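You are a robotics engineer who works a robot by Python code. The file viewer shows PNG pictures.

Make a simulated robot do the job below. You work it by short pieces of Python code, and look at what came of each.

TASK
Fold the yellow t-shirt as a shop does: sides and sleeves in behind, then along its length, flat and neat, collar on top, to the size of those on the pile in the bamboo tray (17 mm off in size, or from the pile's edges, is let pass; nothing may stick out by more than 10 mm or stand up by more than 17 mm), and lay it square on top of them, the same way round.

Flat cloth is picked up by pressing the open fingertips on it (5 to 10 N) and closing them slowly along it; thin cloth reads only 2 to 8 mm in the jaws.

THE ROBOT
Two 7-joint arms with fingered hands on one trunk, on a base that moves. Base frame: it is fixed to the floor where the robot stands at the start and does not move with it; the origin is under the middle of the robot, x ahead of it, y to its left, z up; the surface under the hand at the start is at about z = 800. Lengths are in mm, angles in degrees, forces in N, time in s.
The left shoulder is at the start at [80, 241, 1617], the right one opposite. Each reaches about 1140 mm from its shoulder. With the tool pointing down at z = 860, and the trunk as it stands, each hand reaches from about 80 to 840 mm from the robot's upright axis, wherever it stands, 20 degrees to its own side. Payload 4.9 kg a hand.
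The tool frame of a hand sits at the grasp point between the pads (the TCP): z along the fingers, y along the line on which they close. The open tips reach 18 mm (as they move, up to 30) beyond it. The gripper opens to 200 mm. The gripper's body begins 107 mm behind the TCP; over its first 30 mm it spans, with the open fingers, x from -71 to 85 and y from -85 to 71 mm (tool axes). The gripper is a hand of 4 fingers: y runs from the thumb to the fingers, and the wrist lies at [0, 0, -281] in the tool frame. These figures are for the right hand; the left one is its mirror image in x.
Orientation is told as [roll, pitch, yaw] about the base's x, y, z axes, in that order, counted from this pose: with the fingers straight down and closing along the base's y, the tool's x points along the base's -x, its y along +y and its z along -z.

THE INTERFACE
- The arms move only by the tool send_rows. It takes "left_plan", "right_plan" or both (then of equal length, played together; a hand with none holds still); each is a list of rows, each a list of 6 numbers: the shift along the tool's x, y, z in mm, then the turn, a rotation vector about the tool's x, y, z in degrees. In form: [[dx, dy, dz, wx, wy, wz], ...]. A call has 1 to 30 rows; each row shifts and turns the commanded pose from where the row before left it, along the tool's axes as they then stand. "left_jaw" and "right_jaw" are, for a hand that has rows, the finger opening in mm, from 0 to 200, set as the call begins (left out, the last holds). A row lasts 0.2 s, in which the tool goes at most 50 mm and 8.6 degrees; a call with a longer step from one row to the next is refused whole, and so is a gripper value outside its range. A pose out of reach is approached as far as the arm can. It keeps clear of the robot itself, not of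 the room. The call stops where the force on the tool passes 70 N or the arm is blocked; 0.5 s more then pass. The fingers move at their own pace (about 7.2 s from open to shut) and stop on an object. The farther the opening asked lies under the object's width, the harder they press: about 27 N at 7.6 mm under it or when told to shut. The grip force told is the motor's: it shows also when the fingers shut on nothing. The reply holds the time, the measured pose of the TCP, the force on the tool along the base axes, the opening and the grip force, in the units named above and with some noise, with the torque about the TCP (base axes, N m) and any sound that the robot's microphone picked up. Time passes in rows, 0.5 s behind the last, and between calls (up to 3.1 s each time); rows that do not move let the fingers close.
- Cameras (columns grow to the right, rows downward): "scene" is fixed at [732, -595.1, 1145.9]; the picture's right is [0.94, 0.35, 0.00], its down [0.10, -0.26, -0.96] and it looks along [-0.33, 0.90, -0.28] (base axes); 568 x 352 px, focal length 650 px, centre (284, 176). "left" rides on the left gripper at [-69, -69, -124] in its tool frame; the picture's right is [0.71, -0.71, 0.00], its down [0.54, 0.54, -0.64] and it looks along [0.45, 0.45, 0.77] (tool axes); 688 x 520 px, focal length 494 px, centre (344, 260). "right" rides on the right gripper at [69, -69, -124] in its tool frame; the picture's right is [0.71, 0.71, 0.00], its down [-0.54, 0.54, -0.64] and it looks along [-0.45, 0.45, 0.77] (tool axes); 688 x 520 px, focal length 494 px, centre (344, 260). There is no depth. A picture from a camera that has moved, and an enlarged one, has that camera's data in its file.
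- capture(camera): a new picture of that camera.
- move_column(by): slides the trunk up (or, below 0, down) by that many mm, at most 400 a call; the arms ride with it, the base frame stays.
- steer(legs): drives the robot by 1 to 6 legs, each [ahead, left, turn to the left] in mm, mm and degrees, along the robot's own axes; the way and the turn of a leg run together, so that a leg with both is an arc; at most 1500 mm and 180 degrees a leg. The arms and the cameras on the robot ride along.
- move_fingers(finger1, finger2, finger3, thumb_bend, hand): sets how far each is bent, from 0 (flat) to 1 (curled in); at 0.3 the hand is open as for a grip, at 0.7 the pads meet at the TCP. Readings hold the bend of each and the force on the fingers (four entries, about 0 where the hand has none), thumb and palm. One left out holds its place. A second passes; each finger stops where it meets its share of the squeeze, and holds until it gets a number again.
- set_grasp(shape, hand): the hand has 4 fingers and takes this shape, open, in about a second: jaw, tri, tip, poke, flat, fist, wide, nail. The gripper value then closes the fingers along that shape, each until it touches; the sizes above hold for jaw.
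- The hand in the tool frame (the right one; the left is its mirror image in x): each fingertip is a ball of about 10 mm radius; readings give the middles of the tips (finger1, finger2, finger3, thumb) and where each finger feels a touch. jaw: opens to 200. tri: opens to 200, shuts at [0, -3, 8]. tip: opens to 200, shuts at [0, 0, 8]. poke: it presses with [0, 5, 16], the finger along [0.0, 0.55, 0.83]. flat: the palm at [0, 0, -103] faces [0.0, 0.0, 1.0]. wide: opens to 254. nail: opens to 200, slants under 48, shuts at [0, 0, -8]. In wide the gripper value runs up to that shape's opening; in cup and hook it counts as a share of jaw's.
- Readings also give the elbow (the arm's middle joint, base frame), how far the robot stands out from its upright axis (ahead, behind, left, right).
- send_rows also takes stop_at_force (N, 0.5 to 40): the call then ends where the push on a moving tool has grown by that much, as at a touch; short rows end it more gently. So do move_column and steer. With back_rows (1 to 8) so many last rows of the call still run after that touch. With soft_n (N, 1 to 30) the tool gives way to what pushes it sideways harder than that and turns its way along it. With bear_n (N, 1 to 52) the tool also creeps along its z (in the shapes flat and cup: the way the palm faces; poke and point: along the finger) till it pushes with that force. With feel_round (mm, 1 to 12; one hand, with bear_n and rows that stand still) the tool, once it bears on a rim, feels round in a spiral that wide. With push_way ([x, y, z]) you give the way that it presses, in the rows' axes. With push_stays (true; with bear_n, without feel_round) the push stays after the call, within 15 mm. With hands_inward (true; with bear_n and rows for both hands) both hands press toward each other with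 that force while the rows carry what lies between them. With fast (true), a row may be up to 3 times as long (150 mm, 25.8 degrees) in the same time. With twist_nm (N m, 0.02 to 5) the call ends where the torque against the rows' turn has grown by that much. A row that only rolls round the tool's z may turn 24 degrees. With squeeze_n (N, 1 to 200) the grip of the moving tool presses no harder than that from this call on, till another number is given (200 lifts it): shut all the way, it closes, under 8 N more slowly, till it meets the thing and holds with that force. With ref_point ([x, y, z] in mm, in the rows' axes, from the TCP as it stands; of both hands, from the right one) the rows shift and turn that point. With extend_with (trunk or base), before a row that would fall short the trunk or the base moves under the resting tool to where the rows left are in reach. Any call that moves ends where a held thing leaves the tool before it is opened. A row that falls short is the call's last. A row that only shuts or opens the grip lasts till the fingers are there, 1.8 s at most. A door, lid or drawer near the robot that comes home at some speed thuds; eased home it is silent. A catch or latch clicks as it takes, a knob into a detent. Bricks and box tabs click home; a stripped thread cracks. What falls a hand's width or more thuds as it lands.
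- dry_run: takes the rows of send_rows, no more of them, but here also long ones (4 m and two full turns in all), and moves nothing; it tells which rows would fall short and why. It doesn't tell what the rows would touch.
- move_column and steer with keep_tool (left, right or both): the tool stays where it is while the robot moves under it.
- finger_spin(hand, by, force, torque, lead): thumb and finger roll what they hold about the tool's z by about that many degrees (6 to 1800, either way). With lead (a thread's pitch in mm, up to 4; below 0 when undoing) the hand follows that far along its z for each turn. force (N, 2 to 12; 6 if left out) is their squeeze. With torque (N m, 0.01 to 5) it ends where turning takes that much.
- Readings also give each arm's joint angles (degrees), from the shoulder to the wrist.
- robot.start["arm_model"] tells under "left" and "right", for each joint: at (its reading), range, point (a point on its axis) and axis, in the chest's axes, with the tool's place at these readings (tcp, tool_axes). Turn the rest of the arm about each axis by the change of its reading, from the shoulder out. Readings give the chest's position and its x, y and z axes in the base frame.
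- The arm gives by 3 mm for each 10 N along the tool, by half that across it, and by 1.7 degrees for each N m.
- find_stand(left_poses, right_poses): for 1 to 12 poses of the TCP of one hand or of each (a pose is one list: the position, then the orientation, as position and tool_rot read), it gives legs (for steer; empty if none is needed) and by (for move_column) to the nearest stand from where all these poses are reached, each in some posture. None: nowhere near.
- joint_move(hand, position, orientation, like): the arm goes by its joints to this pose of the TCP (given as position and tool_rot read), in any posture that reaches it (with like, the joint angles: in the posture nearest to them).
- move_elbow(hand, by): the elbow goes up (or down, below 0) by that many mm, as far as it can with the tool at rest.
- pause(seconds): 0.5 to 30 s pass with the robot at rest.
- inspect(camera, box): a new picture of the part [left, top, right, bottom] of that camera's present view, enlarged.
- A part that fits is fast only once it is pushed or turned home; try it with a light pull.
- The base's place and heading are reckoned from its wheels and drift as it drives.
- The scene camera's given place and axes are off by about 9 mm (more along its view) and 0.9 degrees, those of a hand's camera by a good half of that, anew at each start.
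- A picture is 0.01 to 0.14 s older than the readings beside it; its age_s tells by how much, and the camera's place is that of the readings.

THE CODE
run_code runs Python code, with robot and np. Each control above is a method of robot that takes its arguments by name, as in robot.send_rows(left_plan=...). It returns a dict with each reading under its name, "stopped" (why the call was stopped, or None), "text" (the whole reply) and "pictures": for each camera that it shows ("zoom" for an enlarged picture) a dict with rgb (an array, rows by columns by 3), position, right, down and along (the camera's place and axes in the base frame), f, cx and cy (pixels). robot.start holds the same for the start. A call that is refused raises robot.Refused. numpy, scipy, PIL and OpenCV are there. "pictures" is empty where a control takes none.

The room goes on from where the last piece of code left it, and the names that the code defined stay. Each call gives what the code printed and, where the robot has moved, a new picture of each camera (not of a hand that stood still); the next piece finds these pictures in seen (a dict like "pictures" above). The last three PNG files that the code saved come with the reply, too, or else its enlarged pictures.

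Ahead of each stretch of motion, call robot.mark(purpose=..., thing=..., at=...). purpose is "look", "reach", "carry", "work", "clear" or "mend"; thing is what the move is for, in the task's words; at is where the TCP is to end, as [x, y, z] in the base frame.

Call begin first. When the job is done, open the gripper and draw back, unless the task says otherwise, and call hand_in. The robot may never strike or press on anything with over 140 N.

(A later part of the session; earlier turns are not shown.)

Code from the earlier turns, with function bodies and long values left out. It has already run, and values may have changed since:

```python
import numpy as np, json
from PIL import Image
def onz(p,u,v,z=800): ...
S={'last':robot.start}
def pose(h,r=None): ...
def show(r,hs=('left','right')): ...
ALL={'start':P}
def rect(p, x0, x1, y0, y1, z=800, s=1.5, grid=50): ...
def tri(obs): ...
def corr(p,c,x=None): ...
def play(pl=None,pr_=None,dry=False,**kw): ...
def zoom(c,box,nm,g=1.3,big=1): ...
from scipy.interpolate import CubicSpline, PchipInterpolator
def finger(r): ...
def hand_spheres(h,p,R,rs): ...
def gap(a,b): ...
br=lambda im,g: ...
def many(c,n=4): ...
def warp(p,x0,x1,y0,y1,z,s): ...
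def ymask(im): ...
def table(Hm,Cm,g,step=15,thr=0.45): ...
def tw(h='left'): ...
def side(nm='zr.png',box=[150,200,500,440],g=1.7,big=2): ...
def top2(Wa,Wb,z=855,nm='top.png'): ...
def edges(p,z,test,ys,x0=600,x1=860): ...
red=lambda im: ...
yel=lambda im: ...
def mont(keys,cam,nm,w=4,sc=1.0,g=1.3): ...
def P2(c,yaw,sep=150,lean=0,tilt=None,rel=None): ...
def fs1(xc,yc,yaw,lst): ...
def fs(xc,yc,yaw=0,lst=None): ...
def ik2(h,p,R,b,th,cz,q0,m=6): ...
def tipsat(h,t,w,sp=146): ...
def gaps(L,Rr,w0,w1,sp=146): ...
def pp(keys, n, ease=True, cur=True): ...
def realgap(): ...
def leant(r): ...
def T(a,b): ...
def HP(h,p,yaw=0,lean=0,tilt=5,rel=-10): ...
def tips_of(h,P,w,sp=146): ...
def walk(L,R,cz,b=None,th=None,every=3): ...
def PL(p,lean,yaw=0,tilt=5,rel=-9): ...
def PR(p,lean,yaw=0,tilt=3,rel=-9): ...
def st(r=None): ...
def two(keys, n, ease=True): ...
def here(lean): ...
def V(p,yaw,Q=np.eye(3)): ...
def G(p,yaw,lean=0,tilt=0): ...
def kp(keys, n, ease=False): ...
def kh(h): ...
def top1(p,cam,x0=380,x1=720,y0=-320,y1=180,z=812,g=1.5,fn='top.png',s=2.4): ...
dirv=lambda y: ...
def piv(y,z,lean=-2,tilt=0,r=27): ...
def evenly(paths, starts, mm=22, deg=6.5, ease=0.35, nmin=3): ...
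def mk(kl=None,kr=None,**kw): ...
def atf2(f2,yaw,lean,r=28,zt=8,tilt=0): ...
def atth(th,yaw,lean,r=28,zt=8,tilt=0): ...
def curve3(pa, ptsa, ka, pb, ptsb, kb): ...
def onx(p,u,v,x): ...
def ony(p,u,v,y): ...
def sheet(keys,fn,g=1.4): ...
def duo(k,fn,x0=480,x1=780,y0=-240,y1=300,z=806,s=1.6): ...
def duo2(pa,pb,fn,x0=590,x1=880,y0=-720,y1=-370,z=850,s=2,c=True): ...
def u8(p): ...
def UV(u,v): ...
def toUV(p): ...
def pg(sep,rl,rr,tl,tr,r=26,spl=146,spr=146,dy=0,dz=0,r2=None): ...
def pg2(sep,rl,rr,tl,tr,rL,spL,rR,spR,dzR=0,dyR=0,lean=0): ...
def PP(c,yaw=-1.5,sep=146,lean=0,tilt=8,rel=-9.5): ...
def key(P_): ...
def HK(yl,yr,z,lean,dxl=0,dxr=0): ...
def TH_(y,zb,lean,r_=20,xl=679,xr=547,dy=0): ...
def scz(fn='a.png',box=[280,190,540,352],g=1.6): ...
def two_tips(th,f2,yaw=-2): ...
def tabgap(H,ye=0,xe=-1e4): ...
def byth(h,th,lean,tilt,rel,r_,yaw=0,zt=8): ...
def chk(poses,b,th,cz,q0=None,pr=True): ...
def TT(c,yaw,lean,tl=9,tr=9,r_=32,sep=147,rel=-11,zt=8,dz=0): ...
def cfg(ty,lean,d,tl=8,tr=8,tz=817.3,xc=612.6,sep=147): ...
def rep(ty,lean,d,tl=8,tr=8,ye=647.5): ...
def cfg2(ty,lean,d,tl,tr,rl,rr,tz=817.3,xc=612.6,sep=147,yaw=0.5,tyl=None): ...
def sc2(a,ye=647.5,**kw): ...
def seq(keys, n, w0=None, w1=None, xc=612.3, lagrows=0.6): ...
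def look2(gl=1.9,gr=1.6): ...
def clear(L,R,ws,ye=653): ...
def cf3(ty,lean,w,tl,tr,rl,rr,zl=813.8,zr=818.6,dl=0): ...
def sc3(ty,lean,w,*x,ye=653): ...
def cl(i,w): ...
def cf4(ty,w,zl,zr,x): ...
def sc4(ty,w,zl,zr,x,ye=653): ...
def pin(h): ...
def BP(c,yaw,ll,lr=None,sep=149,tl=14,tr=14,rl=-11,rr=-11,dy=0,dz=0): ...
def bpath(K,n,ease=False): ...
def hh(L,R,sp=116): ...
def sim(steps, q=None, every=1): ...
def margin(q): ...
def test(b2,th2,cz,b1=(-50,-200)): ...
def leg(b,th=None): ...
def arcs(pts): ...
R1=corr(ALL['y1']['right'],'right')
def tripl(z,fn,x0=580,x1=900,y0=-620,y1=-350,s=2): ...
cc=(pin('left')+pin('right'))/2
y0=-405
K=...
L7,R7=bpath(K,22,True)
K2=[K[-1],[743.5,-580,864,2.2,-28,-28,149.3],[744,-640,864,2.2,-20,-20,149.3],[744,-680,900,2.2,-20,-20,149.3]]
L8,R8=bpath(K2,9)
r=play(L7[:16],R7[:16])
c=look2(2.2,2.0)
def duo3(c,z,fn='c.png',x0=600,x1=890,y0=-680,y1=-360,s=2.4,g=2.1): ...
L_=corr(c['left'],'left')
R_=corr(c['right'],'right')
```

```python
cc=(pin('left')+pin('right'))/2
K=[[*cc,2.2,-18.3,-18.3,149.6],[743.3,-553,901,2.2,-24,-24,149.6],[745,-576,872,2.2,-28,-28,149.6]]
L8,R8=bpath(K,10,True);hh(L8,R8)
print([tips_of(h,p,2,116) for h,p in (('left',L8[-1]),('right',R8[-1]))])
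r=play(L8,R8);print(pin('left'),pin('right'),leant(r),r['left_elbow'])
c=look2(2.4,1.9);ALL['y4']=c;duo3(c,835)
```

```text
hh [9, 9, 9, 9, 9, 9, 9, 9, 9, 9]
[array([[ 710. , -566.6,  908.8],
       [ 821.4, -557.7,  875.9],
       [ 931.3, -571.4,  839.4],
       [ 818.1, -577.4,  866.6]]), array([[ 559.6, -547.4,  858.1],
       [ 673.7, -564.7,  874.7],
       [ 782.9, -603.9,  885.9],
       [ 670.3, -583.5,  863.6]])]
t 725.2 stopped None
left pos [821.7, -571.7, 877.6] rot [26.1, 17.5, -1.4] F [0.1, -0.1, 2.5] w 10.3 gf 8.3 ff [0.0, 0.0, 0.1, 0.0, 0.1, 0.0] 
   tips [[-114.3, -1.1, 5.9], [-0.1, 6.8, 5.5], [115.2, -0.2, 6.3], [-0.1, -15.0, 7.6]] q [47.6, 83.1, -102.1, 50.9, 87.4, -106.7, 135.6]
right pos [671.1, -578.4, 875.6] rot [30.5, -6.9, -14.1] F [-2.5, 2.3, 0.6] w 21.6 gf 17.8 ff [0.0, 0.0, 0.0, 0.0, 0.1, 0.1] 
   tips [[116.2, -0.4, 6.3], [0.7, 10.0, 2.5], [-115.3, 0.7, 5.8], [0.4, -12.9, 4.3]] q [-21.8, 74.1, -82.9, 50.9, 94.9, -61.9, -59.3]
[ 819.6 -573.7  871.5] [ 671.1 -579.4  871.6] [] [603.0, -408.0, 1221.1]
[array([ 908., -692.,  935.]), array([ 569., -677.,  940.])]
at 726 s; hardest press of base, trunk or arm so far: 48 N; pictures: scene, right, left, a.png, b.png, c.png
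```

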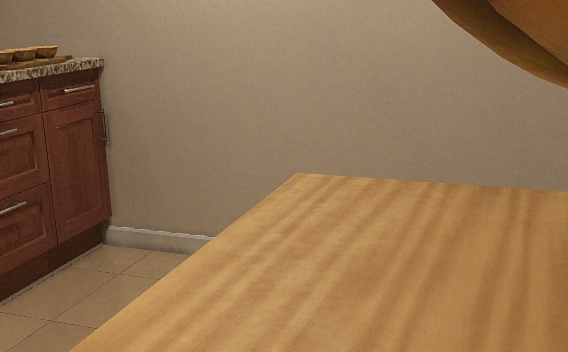

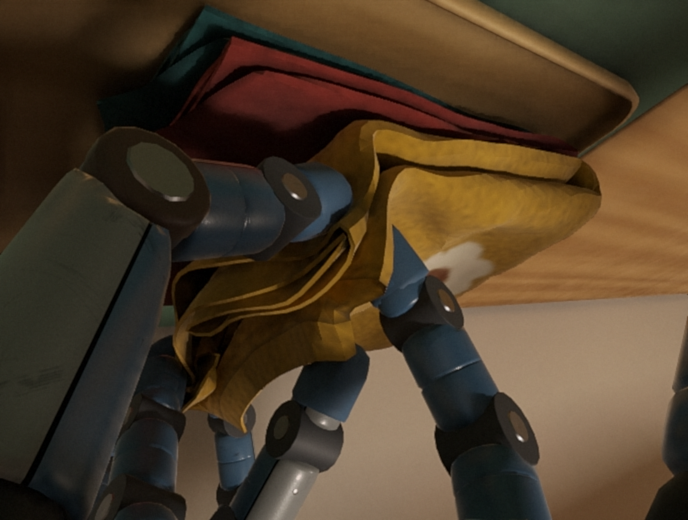

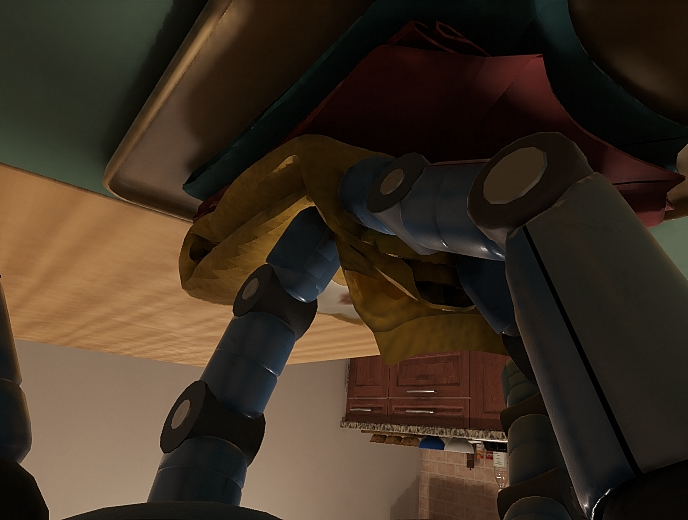

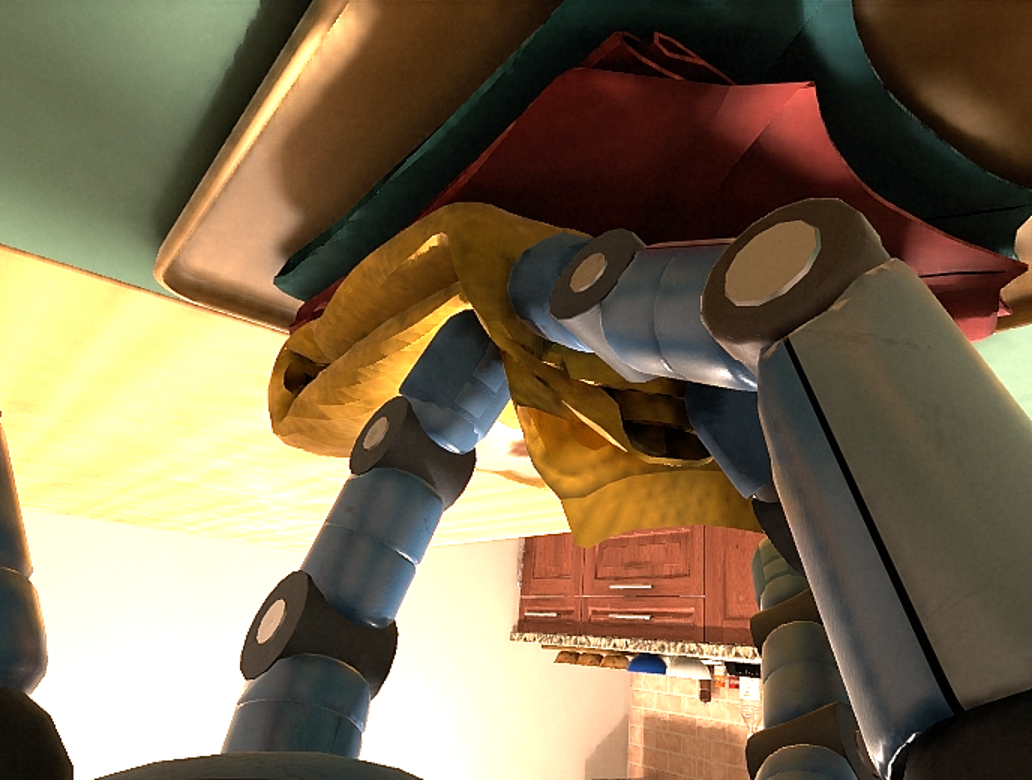

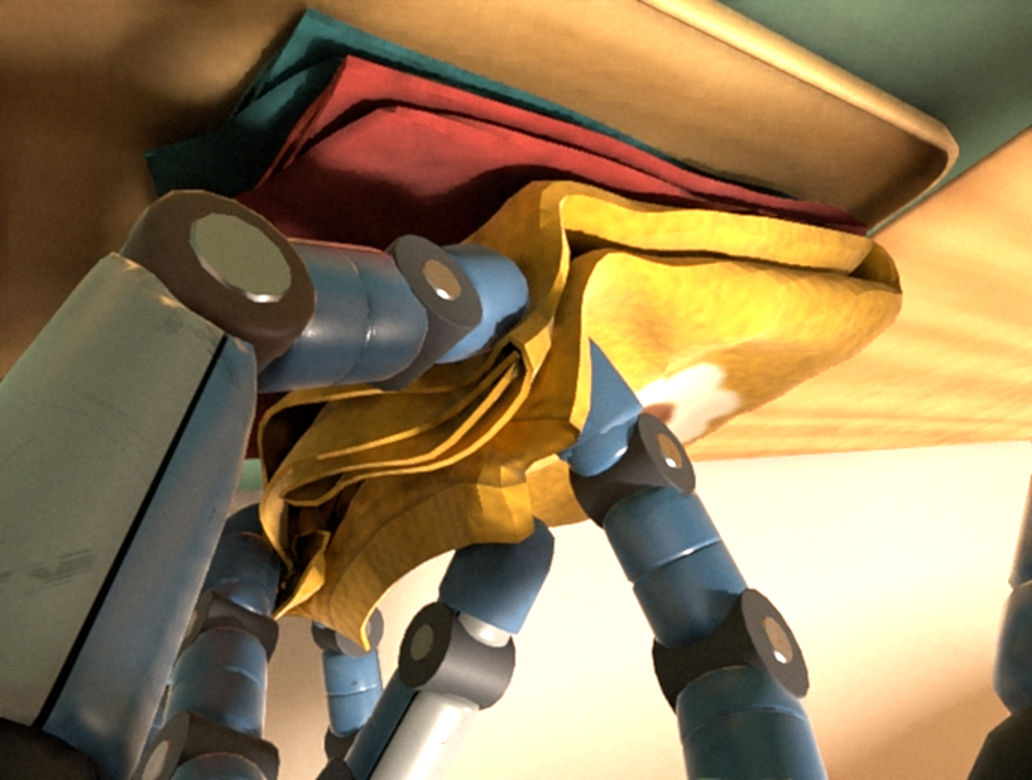

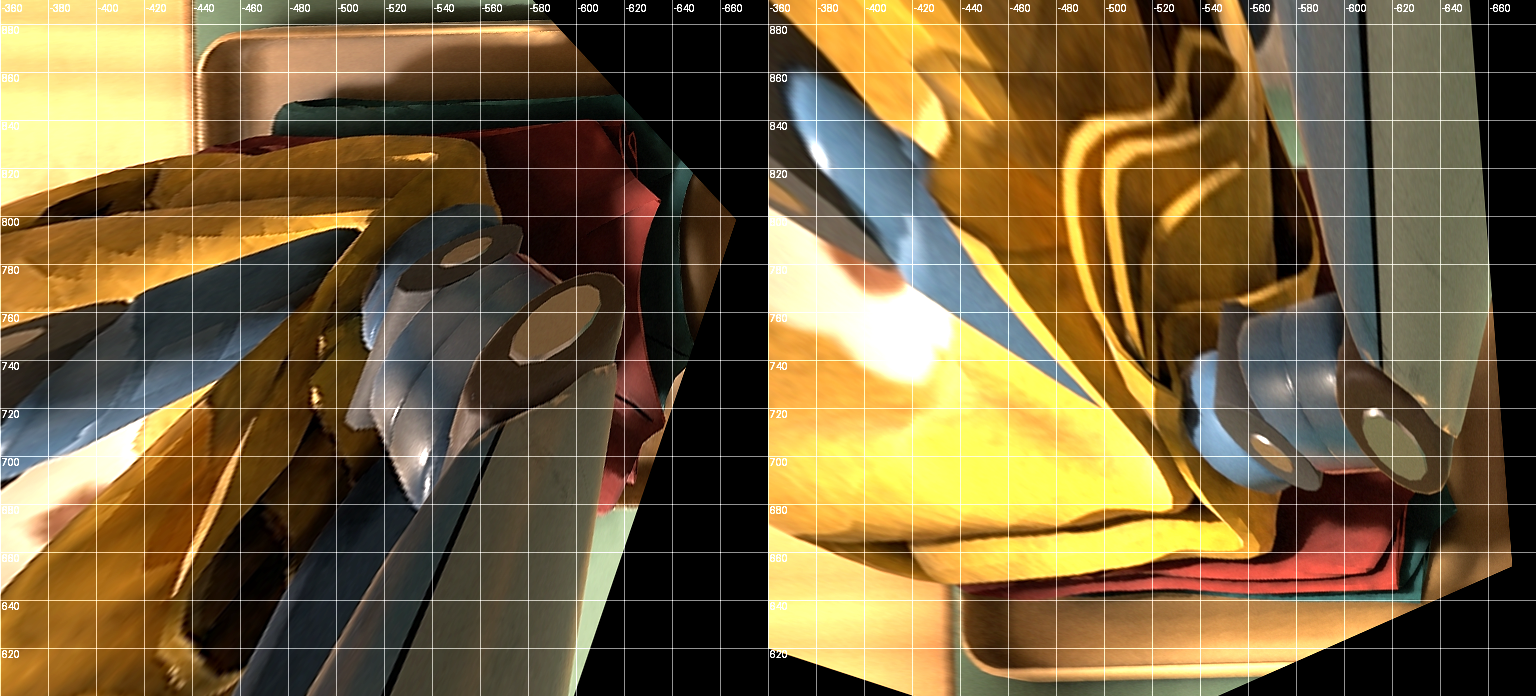

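```python
L_=corr(c['left'],'left');R_=corr(c['right'],'right');L3_=corr(ALL['y3']['left'],'left');R3_=corr(ALL['y3']['right'],'right')
f=lambda p,u,v:(p,u/1.5,v/1.5)
print('green far fold corner',tri([f(L_,275,277),f(L3_,325,135)]))
print('red far fold corner',tri([f(L_,290,328),f(L3_,343,188)]))
print('yellow far crease',tri([f(L_,287,385),f(L3_,345,235)]))
print('red near fold corner',tri([f(R_,866,230),f(R3_,748,105),f(R1,708/1.6/688*330*1.5,265/1.6/520*250*1.5)]),tri([f(R_,866,230),f(R3_,748,105)]))
print('red far tip',tri([f(L_,812,82),f(R3_,0,195)]))
for nm,(u,v) in dict(front=(901,290),crease=(893,288),bot=(872,238),bend=(555,182),redc=(866,230),redsh_low=(347,57),redsh_top=(395,105),grsh=(310,10)).items(): print('R',nm,[onx(R_,u/1.5,v/1.5,x).round(0).tolist() for x in (648,652,656,660)])
for nm,(u,v) in dict(front=(268,395),bot=(290,335),bend=(470,203),redc=(290,328),redsh=(572,68),redlow=(620,32),grn=(275,277)).items(): print('L',nm,[onx(L_,u/1.5,v/1.5,x).round(0).tolist() for x in (818,822,826,832,838)])
print('tip',[onz(L_,812/1.5,82/1.5,z).round(0).tolist() for z in (820,825,830,835)],'gtip',[onz(R_,146/1.5,155/1.5,z).round(0).tolist() for z in (808,814,820)])
```

```text
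green far fold corner (array([ 831. , -426.3,  807.8]), [0.3, 0.3])
red far fold corner (array([ 820. , -422.1,  824.4]), [0.3, 0.3])
yellow far crease (array([ 818.5, -426.1,  848.5]), [0.1, 0.1])
red near fold corner (array([ 649.6, -424.1,  825.4]), [1.4, 2.5, 1.3]) (array([ 646.5, -431.8,  830.3]), [0.7, 0.7])
red far tip (array([ 797.5, -628.7,  826. ]), [1.4, 1.4])
R front [[648.0, -428.0, 853.0], [652.0, -415.0, 849.0], [656.0, -403.0, 845.0], [660.0, -390.0, 840.0]]
R crease [[648.0, -433.0, 853.0], [652.0, -421.0, 849.0], [656.0, -409.0, 845.0], [660.0, -397.0, 840.0]]
R bot [[648.0, -428.0, 832.0], [652.0, -416.0, 827.0], [656.0, -403.0, 822.0], [660.0, -390.0, 816.0]]
R bend [[648.0, -578.0, 848.0], [652.0, -573.0, 843.0], [656.0, -568.0, 838.0], [660.0, -563.0, 834.0]]
R redc [[648.0, -430.0, 829.0], [652.0, -417.0, 824.0], [656.0, -405.0, 818.0], [660.0, -392.0, 813.0]]
R redsh_low [[648.0, -620.0, 831.0], [652.0, -617.0, 825.0], [656.0, -615.0, 820.0], [660.0, -612.0, 814.0]]
R redsh_top [[648.0, -613.0, 839.0], [652.0, -609.0, 834.0], [656.0, -606.0, 829.0], [660.0, -603.0, 824.0]]
R grsh [[648.0, -626.0, 821.0], [652.0, -623.0, 815.0], [656.0, -620.0, 810.0], [660.0, -618.0, 804.0]]
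L front [[818.0, -405.0, 848.0], [822.0, -418.0, 852.0], [826.0, -430.0, 856.0], [832.0, -450.0, 861.0], [838.0, -469.0, 867.0]]
L bot [[818.0, -417.0, 825.0], [822.0, -429.0, 830.0], [826.0, -441.0, 835.0], [832.0, -460.0, 842.0], [838.0, -478.0, 849.0]]
L bend [[818.0, -542.0, 822.0], [822.0, -549.0, 827.0], [826.0, -555.0, 832.0], [832.0, -565.0, 840.0], [838.0, -575.0, 847.0]]
L redc [[818.0, -415.0, 821.0], [822.0, -427.0, 826.0], [826.0, -440.0, 832.0], [832.0, -458.0, 839.0], [838.0, -477.0, 847.0]]
L redsh [[818.0, -581.0, 803.0], [822.0, -586.0, 809.0], [826.0, -591.0, 815.0], [832.0, -599.0, 823.0], [838.0, -606.0, 832.0]]
L redlow [[818.0, -597.0, 804.0], [822.0, -601.0, 809.0], [826.0, -606.0, 815.0], [832.0, -612.0, 824.0], [838.0, -618.0, 833.0]]
L grn [[818.0, -380.0, 786.0], [822.0, -394.0, 792.0], [826.0, -408.0, 799.0], [832.0, -429.0, 809.0], [838.0, -450.0, 819.0]]
tip [[791.0, -627.0, 820.0], [796.0, -630.0, 825.0], [801.0, -632.0, 830.0], [807.0, -635.0, 835.0]] gtip [[706.0, -639.0, 808.0], [700.0, -641.0, 814.0], [693.0, -643.0, 820.0]]
at 726 s; hardest press of base, trunk or arm so far: 48 N; pictures: none, as the robot has not moved
```

```python
print('far collar tip',tri([f(L_,580,548),f(R_,365,650)]))
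X=tri([f(L_,580,548),f(R_,365,650)])[0];print(pose('left')[1].T@(X-pin('left')))
def env(a,b,w,sp):
    r_=w/2+10;HL=hand_spheres('left',*a,[min(sp,141),r_,sp,r_]);HR=hand_spheres('right',*b,[sp,r_,sp,r_])
    tl_=tips_of('left',a,w,sp);tr_=tips_of('right',b,w,sp);ol=np.array(a[0])+a[1]@np.array([-min(sp,141),0,finger(min(sp,141))[-1][1]])
    return f"hh{gap(HL,HR):.1f} maxx{ol[0]+10:.0f} outL{ol.round().tolist()} outR{tr_[0].round().tolist()} inR{tr_[2].round().tolist()} thL{tl_[3].round().tolist()} f2L{tl_[1].round().tolist()} thR{tr_[3].round().tolist()} f2R{tr_[1].round().tolist()}"
for le,tl,tr,rl,rr in [(-28,14,14,-11,-11),(-22,15,14,-16,-11),(-22,15,14,-16,-16),(-22,16,15,-15,-14),(-20,16,16,-16,-14)]:
    a,b=BP([744,-588,852],2.2,le,le,148,tl,tr,rl,rr)
    print(le,tl,tr,rl,rr);print('  ',env(a,b,2,116));print('  ',env(a,b,6,146))
```

```text
far collar tip (array([ 792.4, -565.7,  912.3]), [0.2, 0.2])
[ 38.38856506  20.08091398 -24.32190302]
-28 14 14 -11 -11
   hh9.3 maxx940 outL[930.0, -583.0, 819.0] outR[559.0, -559.0, 838.0] inR[783.0, -616.0, 866.0] thL[816.0, -589.0, 847.0] f2L[820.0, -570.0, 856.0] thR[670.0, -595.0, 844.0] f2R[674.0, -577.0, 855.0]
   hh4.4 maxx967 outL[957.0, -590.0, 824.0] outR[527.0, -560.0, 849.0] inR[808.0, -631.0, 884.0] thL[816.0, -591.0, 846.0] f2L[820.0, -568.0, 857.0] thR[670.0, -597.0, 843.0] f2R[674.0, -575.0, 856.0]
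-22 15 14 -16 -11
   hh10.8 maxx938 outL[928.0, -596.0, 815.0] outR[560.0, -561.0, 834.0] inR[783.0, -614.0, 869.0] thL[816.0, -590.0, 847.0] f2L[821.0, -570.0, 854.0] thR[670.0, -596.0, 844.0] f2R[674.0, -576.0, 853.0]
   hh-0.7 maxx965 outL[955.0, -604.0, 819.0] outR[527.0, -560.0, 845.0] inR[808.0, -627.0, 888.0] thL[815.0, -592.0, 847.0] f2L[821.0, -568.0, 854.0] thR[670.0, -598.0, 843.0] f2R[674.0, -575.0, 854.0]
-22 15 14 -16 -16
   hh13.1 maxx938 outL[928.0, -596.0, 815.0] outR[562.0, -552.0, 839.0] inR[781.0, -623.0, 865.0] thL[816.0, -590.0, 847.0] f2L[821.0, -570.0, 854.0] thR[670.0, -596.0, 844.0] f2R[675.0, -577.0, 853.0]
   hh-6.5 maxx965 outL[955.0, -604.0, 819.0] outR[530.0, -549.0, 850.0] inR[806.0, -639.0, 883.0] thL[815.0, -592.0, 847.0] f2L[821.0, -568.0, 854.0] thR[669.0, -598.0, 843.0] f2R[675.0, -575.0, 854.0]
-22 16 15 -15 -14
   hh13.5 maxx937 outL[927.0, -593.0, 814.0] outR[561.0, -555.0, 835.0] inR[781.0, -620.0, 868.0] thL[816.0, -590.0, 847.0] f2L[820.0, -570.0, 854.0] thR[670.0, -596.0, 844.0] f2R[674.0, -577.0, 853.0]
   hh-1.1 maxx965 outL[955.0, -600.0, 817.0] outR[529.0, -553.0, 846.0] inR[806.0, -635.0, 887.0] thL[815.0, -592.0, 847.0] f2L[821.0, -568.0, 854.0] thR[670.0, -598.0, 843.0] f2R[675.0, -575.0, 854.0]
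-20 16 16 -16 -14
   hh14.3 maxx937 outL[927.0, -596.0, 814.0] outR[562.0, -555.0, 832.0] inR[781.0, -620.0, 871.0] thL[816.0, -590.0, 848.0] f2L[821.0, -569.0, 853.0] thR[670.0, -596.0, 844.0] f2R[674.0, -577.0, 853.0]
   hh-1.0 maxx964 outL[954.0, -604.0, 817.0] outR[529.0, -552.0, 842.0] inR[805.0, -635.0, 891.0] thL[815.0, -592.0, 847.0] f2L[821.0, -568.0, 854.0] thR[670.0, -598.0, 844.0] f2R[675.0, -575.0, 854.0]
at 726 s; hardest press of base, trunk or arm so far: 48 N; pictures: none, as the robot has not moved
```

```python
cc=(pin('left')+pin('right'))/2
K=[[*cc,2.2,-28,-28,149],[745.3,-586.5,868,2.0,-29,-29,149]]
L9,R9=bpath(K,4,True)
robot.mark(purpose='carry',thing='yellow t-shirt',at=[822,-582,874])
r=play(L9,R9);print(pin('left'),pin('right'),leant(r))
c=look2(2.4,1.9);ALL['y5']=c;L_=corr(c['left'],'left');R_=corr(c['right'],'right')
a,b=pose('left'),pose('right')
for rt in (15,30,45,60,70):
    HL=hand_spheres('left',*a,[115,7,116,rt]);HR=hand_spheres('right',*b,[116,10,116,rt]);print(rt,round(gap(HL,HR),1),(a[0]+a[1]@[0,-rt,8]).round(),(b[0]+b[1]@[0,-rt,8]).round())
```

```text
t 727.2 stopped None
left pos [822.0, -582.1, 874.7] rot [27.3, 17.6, -1.0] F [-1.3, 0.2, 2.6] w 10.3 gf 8.0 ff [0.1, 0.0, 0.0, 0.0, 0.0, 0.0] 
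   tips [[-114.3, -1.1, 5.9], [-0.1, 6.8, 5.5], [115.2, -0.2, 6.3], [-0.1, -15.0, 7.6]] q [45.1, 82.6, -102.3, 47.6, 86.9, -107.3, 135.0]
right pos [670.7, -587.7, 872.6] rot [31.3, -6.6, -14.6] F [-1.2, 0.7, 1.1] w 21.6 gf 18.3 ff [0.1, 0.0, 0.0, 0.0, 0.0, 0.0] 
   tips [[116.2, -0.4, 6.3], [0.7, 10.0, 2.5], [-115.3, 0.7, 5.8], [0.4, -12.9, 4.3]] q [-21.0, 73.5, -82.3, 50.8, 95.2, -61.9, -60.0]
[ 819.9 -584.   868.6] [ 670.7 -588.7  868.6] []
15 8.8 [ 818. -592.  861.] [ 670. -597.  858.]
30 8.8 [ 815. -605.  855.] [ 668. -609.  850.]
45 8.8 [ 813. -618.  848.] [ 665. -622.  843.]
60 8.8 [ 811. -632.  842.] [ 663. -634.  835.]
70 8.8 [ 809. -640.  837.] [ 661. -643.  830.]
at 728 s; hardest press of base, trunk or arm so far: 48 N; pictures: scene, right, left, a.png, b.png
```

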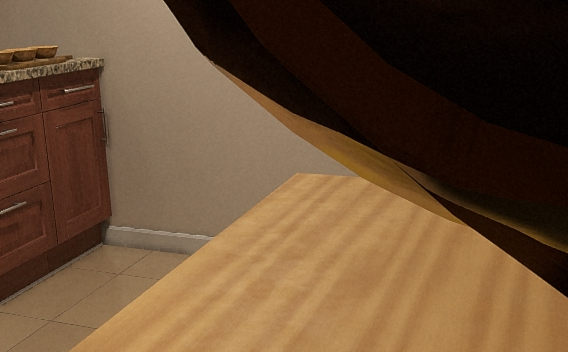

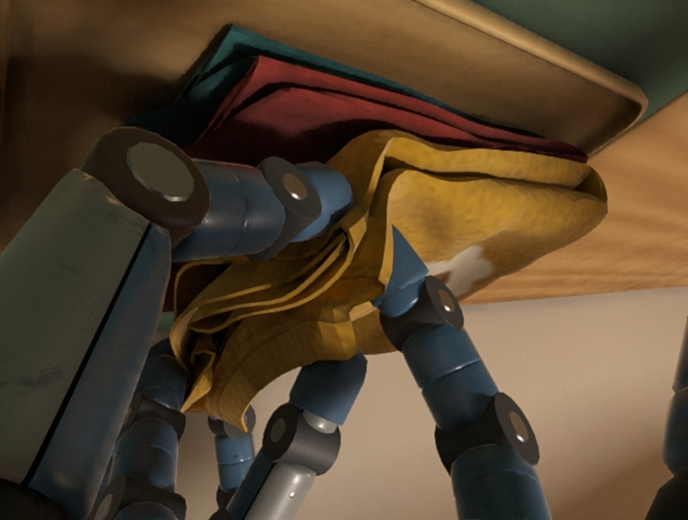

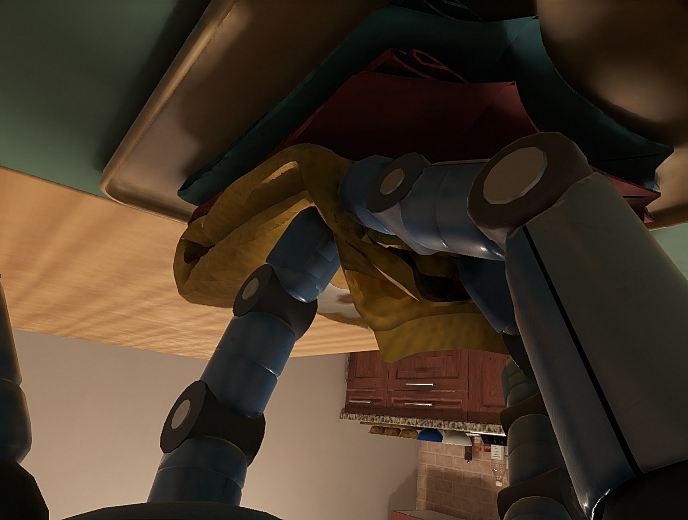

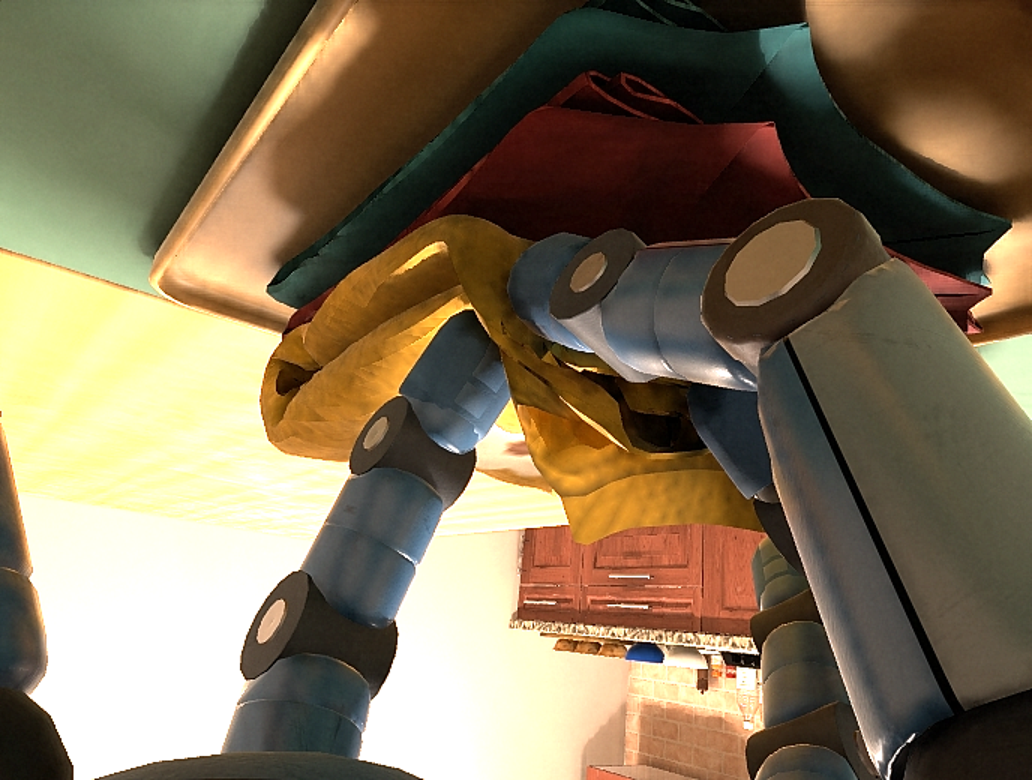

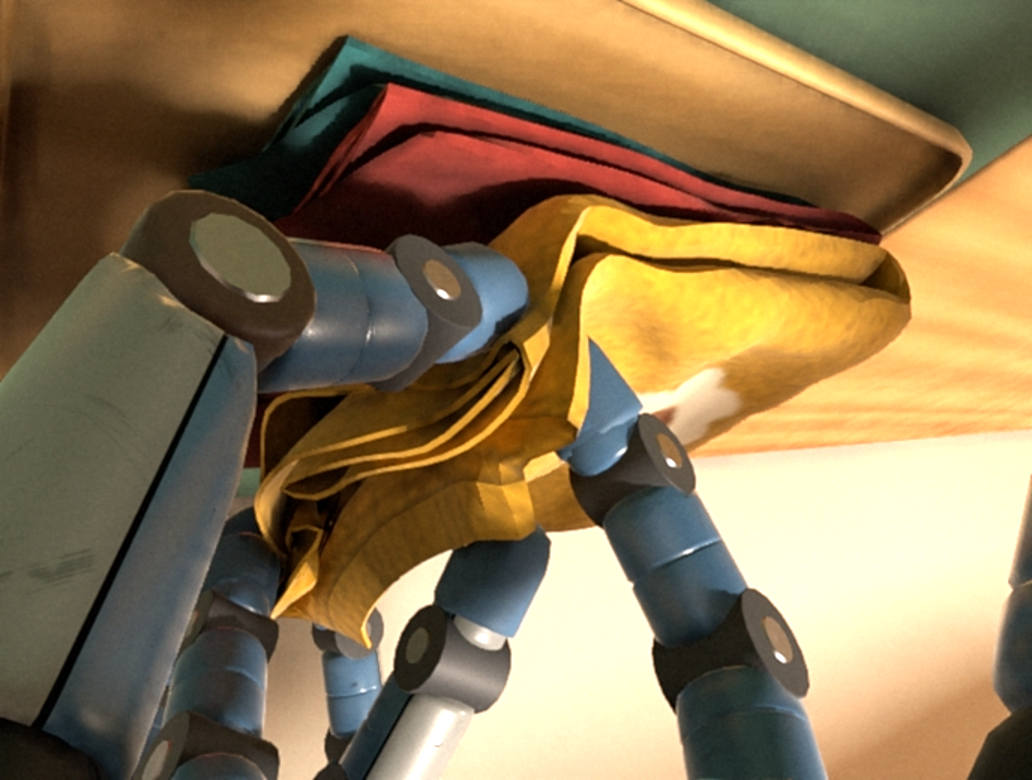

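```python
L4_=corr(ALL['y4']['left'],'left');R4_=corr(ALL['y4']['right'],'right')
print('green near tip',tri([f(L_,1012,222),f(R_,188,182)]))
print('green far tip',[onz(L_,807/1.5,22/1.5,z).round(0).tolist() for z in (810,815,820)])
print('red far tip',[onz(L_,774/1.5,123/1.5,z).round(0).tolist() for z in (822,826,830)],'near',[onz(L_,988/1.5,288/1.5,z).round(0).tolist() for z in (822,826,830)])
for nm,(u,v) in dict(front=(911,305),crease=(900,297),bot=(885,248),bend=(570,196),redc=(880,240)).items(): print('R',nm,[onx(R_,u/1.5,v/1.5,x).round(0).tolist() for x in (648,652,656,660)])
for nm,(u,v) in dict(front=(260,400),hole=(287,380),bot=(283,340),bend=(465,215),redc=(283,333)).items(): print('L',nm,[onx(L_,u/1.5,v/1.5,x).round(0).tolist() for x in (818,822,826)])
```

```text
green near tip (array([ 702.7, -640.5,  811. ]), [0.4, 0.4])
green far tip [[801.0, -641.0, 810.0], [805.0, -643.0, 815.0], [810.0, -646.0, 820.0]]
red far tip [[793.0, -628.0, 822.0], [797.0, -630.0, 826.0], [801.0, -633.0, 830.0]] near [[690.0, -629.0, 822.0], [698.0, -632.0, 826.0], [706.0, -635.0, 830.0]]
R front [[648.0, -438.0, 859.0], [652.0, -426.0, 855.0], [656.0, -413.0, 851.0], [660.0, -401.0, 847.0]]
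R crease [[648.0, -443.0, 856.0], [652.0, -431.0, 852.0], [656.0, -419.0, 848.0], [660.0, -407.0, 844.0]]
R bot [[648.0, -433.0, 835.0], [652.0, -420.0, 830.0], [656.0, -408.0, 825.0], [660.0, -395.0, 820.0]]
R bend [[648.0, -583.0, 847.0], [652.0, -578.0, 842.0], [656.0, -573.0, 838.0], [660.0, -568.0, 833.0]]
R redc [[648.0, -434.0, 832.0], [652.0, -421.0, 827.0], [656.0, -408.0, 822.0], [660.0, -396.0, 817.0]]
L front [[818.0, -405.0, 848.0], [822.0, -418.0, 852.0], [826.0, -431.0, 856.0]]
L hole [[818.0, -433.0, 846.0], [822.0, -445.0, 849.0], [826.0, -457.0, 853.0]]
L bot [[818.0, -418.0, 825.0], [822.0, -431.0, 830.0], [826.0, -443.0, 834.0]]
L bend [[818.0, -549.0, 822.0], [822.0, -556.0, 827.0], [826.0, -563.0, 832.0]]
L redc [[818.0, -416.0, 822.0], [822.0, -429.0, 826.0], [826.0, -442.0, 831.0]]
at 728 s; hardest press of base, trunk or arm so far: 48 N; pictures: none, as the robot has not moved
```

```python
print(S['last']['left_bend'],S['last']['right_bend'])
robot.mark(purpose='clear',thing='yellow t-shirt',at=[822,-582,875])
r=robot.move_fingers(hand='right',thumb_bend=0.5,finger2=0.7);show(r,('right',));print(r['right_bend'])
r=robot.move_fingers(hand='left',thumb_bend=0.5,finger2=0.7);show(r);print(r['left_bend'],tw('left'),tw('right'),[ (k,r[k]) for k in r if 'touch' in k])
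c=look2(2.4,1.9);ALL['y6']=c
```

```text
[0.26, 0.72, 0.26, 0.67] [0.26, 0.72, 0.27, 0.66]
t 729.0 stopped None
right pos [670.7, -587.7, 872.7] rot [31.3, -6.6, -14.6] F [-1.3, 0.6, 1.1] w 109.6 gf 0.2 ff [0.0, 0.0, 0.1, 0.0, 0.0, 0.1] 
   tips [[116.2, -0.4, 6.3], [0.0, 7.2, 5.5], [-115.3, 0.7, 5.8], [-0.3, -46.0, 7.6]] q [-21.0, 73.5, -82.3, 50.8, 95.2, -61.9, -60.0]
[0.26, 0.71, 0.27, 0.55]
t 730.4 stopped None
left pos [822.1, -582.2, 874.8] rot [27.3, 17.6, -1.0] F [-1.1, -0.1, 2.7] w 109.2 gf 0.1 ff [0.0, 0.0, 0.1, 0.0, 0.1, 0.1] 
   tips [[-114.3, -1.1, 5.9], [-0.5, 9.6, 7.7], [115.2, -0.2, 6.3], [-0.1, -45.8, 8.0]] q [45.1, 82.7, -102.3, 47.6, 86.9, -107.3, 135.0]
right pos [670.7, -587.6, 872.8] rot [31.3, -6.6, -14.6] F [-1.2, 0.9, 1.4] w 115.1 gf 0.2 ff [0.0, 0.0, 0.0, 0.0, 0.1, 0.0] 
   tips [[116.2, -0.4, 6.3], [-0.5, 10.1, 7.9], [-115.3, 0.7, 5.8], [0.2, -59.1, 7.7]] q [-21.0, 73.5, -82.3, 50.8, 95.2, -61.9, -60.0]
[0.26, 0.7, 0.26, 0.55] [[ 929.3 -582.3  834.8]
 [ 822.  -570.1  872.3]
 [ 710.6 -577.5  904.2]
 [ 813.  -619.1  848. ]] [[ 560.4 -555.8  853.9]
 [ 674.6 -575.4  871.4]
 [ 783.  -613.1  881.5]
 [ 662.9 -633.6  835.7]] []
at 731 s; hardest press of base, trunk or arm so far: 48 N; pictures: scene, right, left, a.png, b.png
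```

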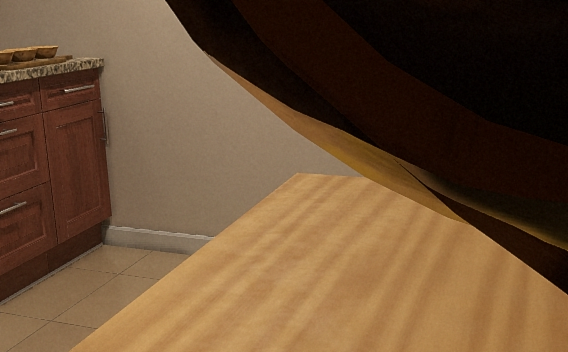

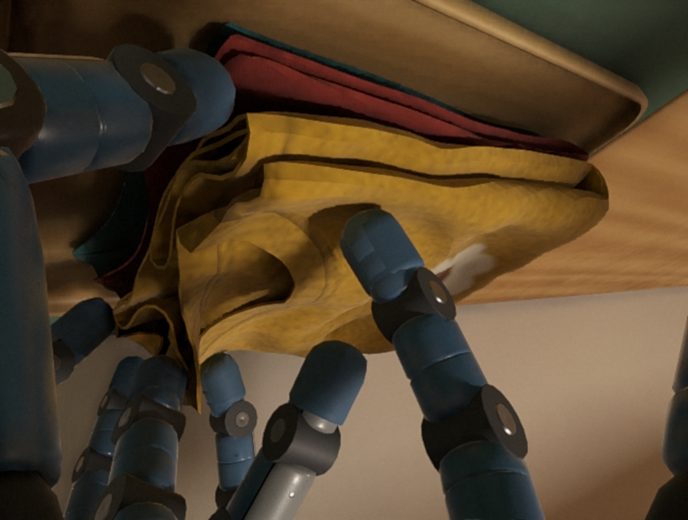

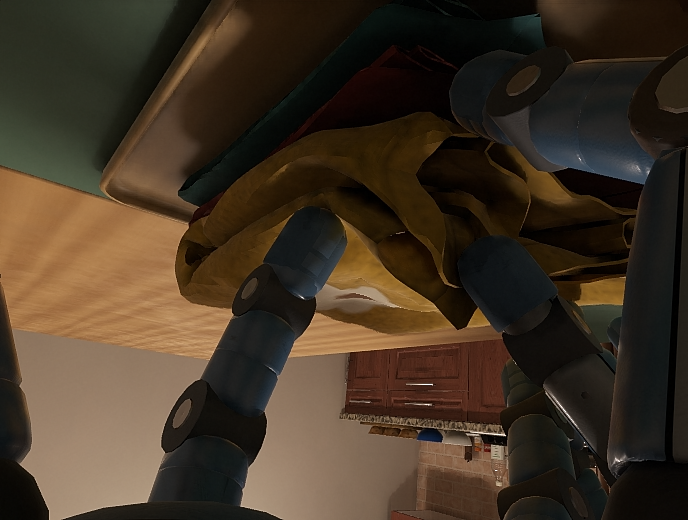

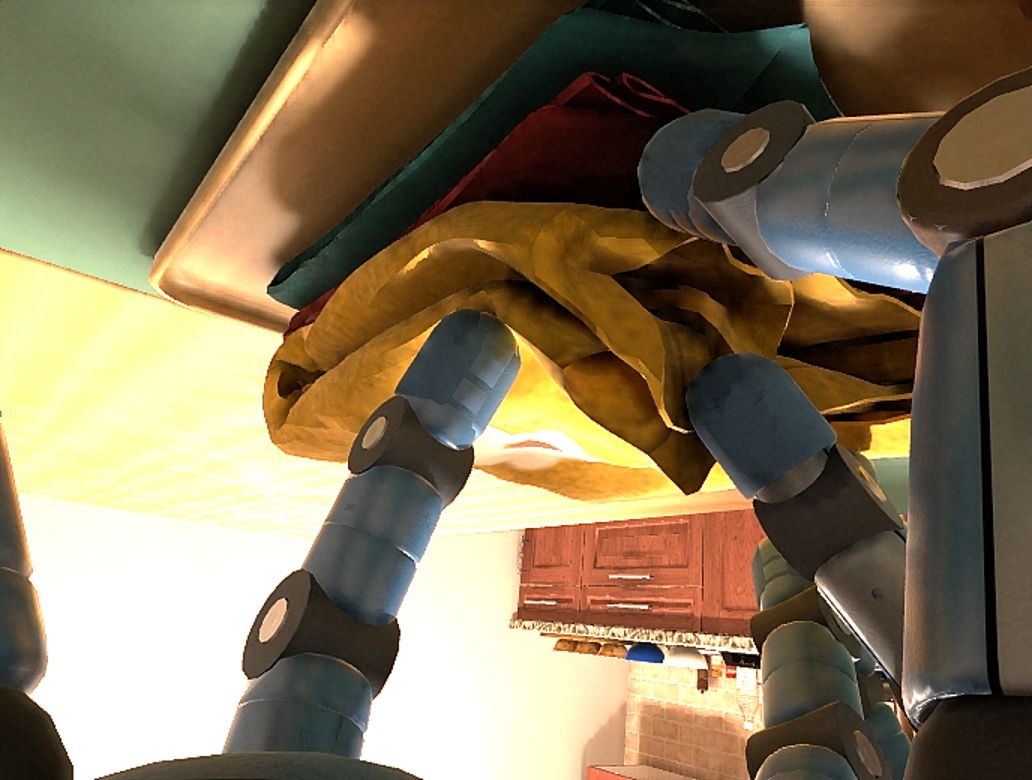

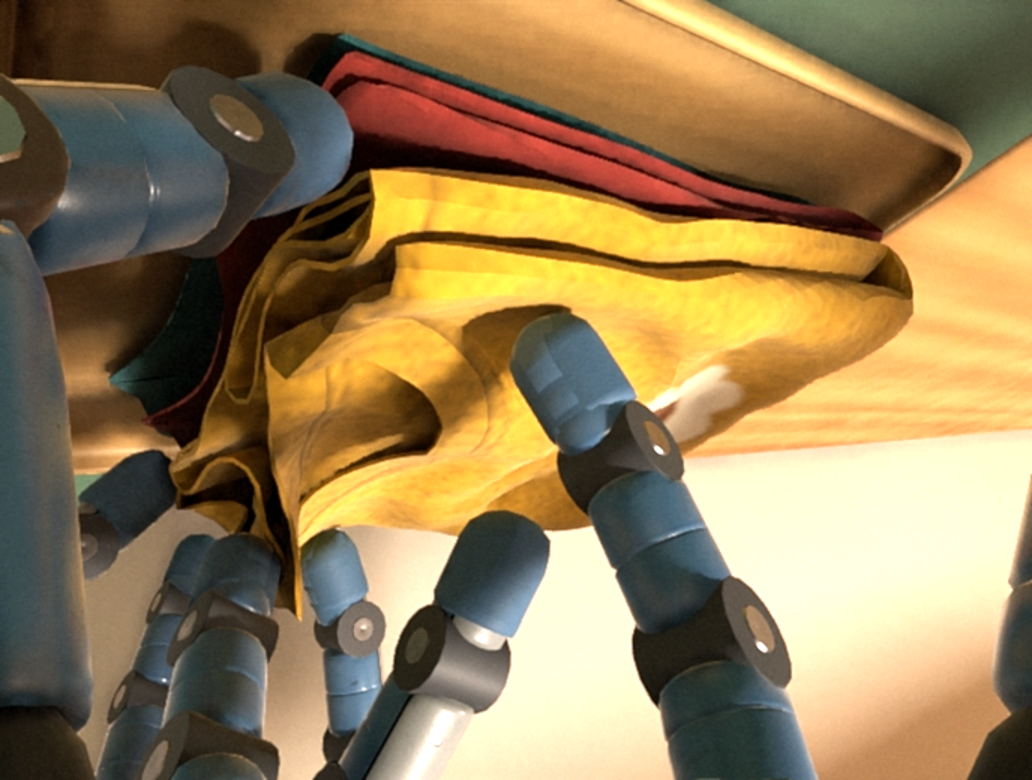

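```python
def byf2(h,p,lean,tilt,rel,yaw=2,r_=10):
    R=HP(h,[0,0,0],yaw,lean,tilt,rel)[1];return (np.array(p,float)-R@np.array([0,r_,8]),R)
def fpath(h,K,n,r_=10):
    K=np.array(K,float);g=PchipInterpolator(np.arange(len(K)),K);o=[]
    for i in range(1,n+1):
        k=g(i/n*(len(K)-1));o.append(byf2(h,k[:3],*k[3:],r_=r_))
    return o
KL=[[822,-570.1,872.3,-29,14,-11],[819,-589,866,-19,14,-11],[813,-617,863,-11,13,-11],[808,-645,880,-5,11,-11],[800,-655,925,4,8,-11],[795,-650,985,14,4,-11]]
KR=[[674.6,-575.4,871.4,-29,14,-11],[671,-594,873,-19,14,-11],[663,-623,873,-11,13,-11],[650,-652,888,-5,11,-11],[620,-662,930,4,8,-11],[590,-655,985,14,4,-11]]
La=fpath('left',KL,18);Ra=fpath('right',KR,18)
print([round(float(gap(hand_spheres('left',*a,[115,10,116,59]),hand_spheres('right',*b,[116,10,116,59])))) for a,b in zip(La,Ra)])
for a,b in list(zip(La,Ra))[:10]: print((a[0]+a[1]@[0,-59,8]).round(),(a[0]+a[1]@[-115,0,6]).round(),(b[0]+b[1]@[0,-59,8]).round(),(b[0]+b[1]@[-115,0,6]).round())
play(La,Ra,dry=True);walk(La,Ra,1283)
```

```text
[7, 6, 6, 6, 6, 7, 7, 8, 8, 9, 9, 10, 10, 12, 13, 15, 16, 14]
[ 811. -637.  843.] [ 930. -588.  834.] [ 663. -639.  839.] [ 783. -617.  884.]
[ 810. -644.  845.] [ 929. -595.  833.] [ 662. -646.  843.] [ 782. -621.  887.]
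[ 809. -650.  846.] [ 928. -603.  832.] [ 661. -653.  846.] [ 780. -626.  889.]
[ 808. -657.  848.] [ 927. -610.  832.] [ 660. -660.  849.] [ 779. -632.  891.]
[ 806. -666.  849.] [ 926. -619.  832.] [ 658. -669.  852.] [ 777. -639.  892.]
[ 805. -674.  851.] [ 924. -629.  833.] [ 656. -678.  854.] [ 775. -646.  893.]
[ 803. -683.  853.] [ 923. -638.  834.] [ 653. -688.  857.] [ 772. -654.  893.]
[ 801. -691.  856.] [ 921. -648.  837.] [ 650. -697.  860.] [ 770. -662.  895.]
[ 800. -701.  862.] [ 920. -657.  843.] [ 647. -706.  866.] [ 767. -670.  898.]
[ 799. -709.  870.] [ 919. -666.  851.] [ 643. -715.  873.] [ 763. -678.  904.]
every row is in reach
left fingertips at the last pose, as now bent (base frame): [[906.0, -678.0, 988.0], [794.0, -651.0, 985.0], [679.0, -639.0, 990.0], [783.0, -715.0, 1002.0]]
right fingertips at the last pose, as now bent (base frame): [[473.0, -649.0, 975.0], [589.0, -655.0, 985.0], [701.0, -679.0, 1002.0], [578.0, -721.0, 1000.0]]
0 l e0 elb[599, -428, 1214] q[45, 82, -101, 46, 87, -105, 133] r e0 elb[214, -838, 1169] q[-23, 74, -83, 48, 94, -63, -61] 123
3 l e0 elb[602, -398, 1213] q[49, 81, -98, 52, 89, -101, 134] r e0 elb[217, -842, 1187] q[-22, 77, -87, 51, 90, -64, -55] 131
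6 l e0 elb[602, -378, 1209] q[52, 81, -96, 57, 90, -97, 135] r e0 elb[219, -846, 1201] q[-22, 79, -91, 53, 86, -66, -53] 138
9 l e0 elb[603, -365, 1212] q[53, 81, -94, 61, 90, -94, 137] r e0 elb[218, -855, 1217] q[-21, 81, -93, 55, 85, -70, -51] 140
12 l e0 elb[602, -327, 1219] q[58, 82, -91, 70, 91, -91, 140] r e0 elb[220, -861, 1245] q[-20, 85, -95, 60, 83, -76, -47] 143
15 l e0 elb[596, -277, 1226] q[65, 82, -87, 79, 91, -87, 142] r e0 elb[224, -853, 1281] q[-22, 90, -97, 65, 83, -83, -42] 142
17 l e0 elb[587, -242, 1230] q[69, 82, -84, 86, 92, -85, 143] r e0 elb[230, -836, 1306] q[-24, 93, -98, 66, 84, -90, -39] 135
at 731 s; hardest press of base, trunk or arm so far: 48 N; pictures: scene
```

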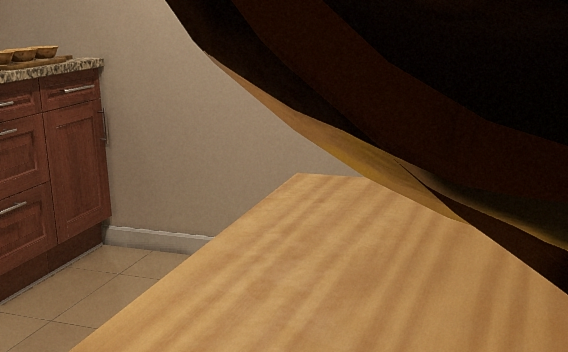

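```python
robot.mark(purpose='clear',thing='yellow t-shirt',at=[792,-660,995])
r=play(La,Ra);print(leant(r))
c=look2(2.0,1.7);ALL['y7']=c;duo3(c,850,g=1.8)
```

```text
t 731.8 stopped stopped in row 3 (left hand): the held thing left the tool; the commanded pose is now the measured one
left pos [820.6, -596.3, 871.0] rot [19.0, 16.3, -3.6] F [-1.2, -1.0, 2.7] w 114.9 gf 0.0 ff [0.0, 0.0, 0.0, 0.0, 0.0, 0.1] 
   tips [[-114.3, -1.1, 5.9], [-0.5, 9.6, 7.7], [115.2, -0.2, 6.3], [0.0, -59.6, 8.2]] q [49.3, 83.0, -100.4, 53.8, 89.5, -102.1, 136.2]
right pos [668.0, -601.7, 875.9] rot [23.6, -9.0, -13.5] F [-2.1, 0.3, 1.2] w 115.3 gf 0.0 ff [0.1, 0.0, 0.0, 0.0, 0.0, 0.0] 
   tips [[116.2, -0.4, 6.3], [-0.5, 10.1, 7.9], [-115.3, 0.7, 5.8], [0.2, -59.1, 7.7]] q [-20.8, 77.1, -87.7, 53.9, 91.4, -62.4, -54.7]
[]
[array([ 906., -709.,  943.]), array([ 565., -691.,  950.])]
at 732 s; hardest press of base, trunk or arm so far: 48 N; pictures: scene, right, left, a.png, b.png, c.png
```

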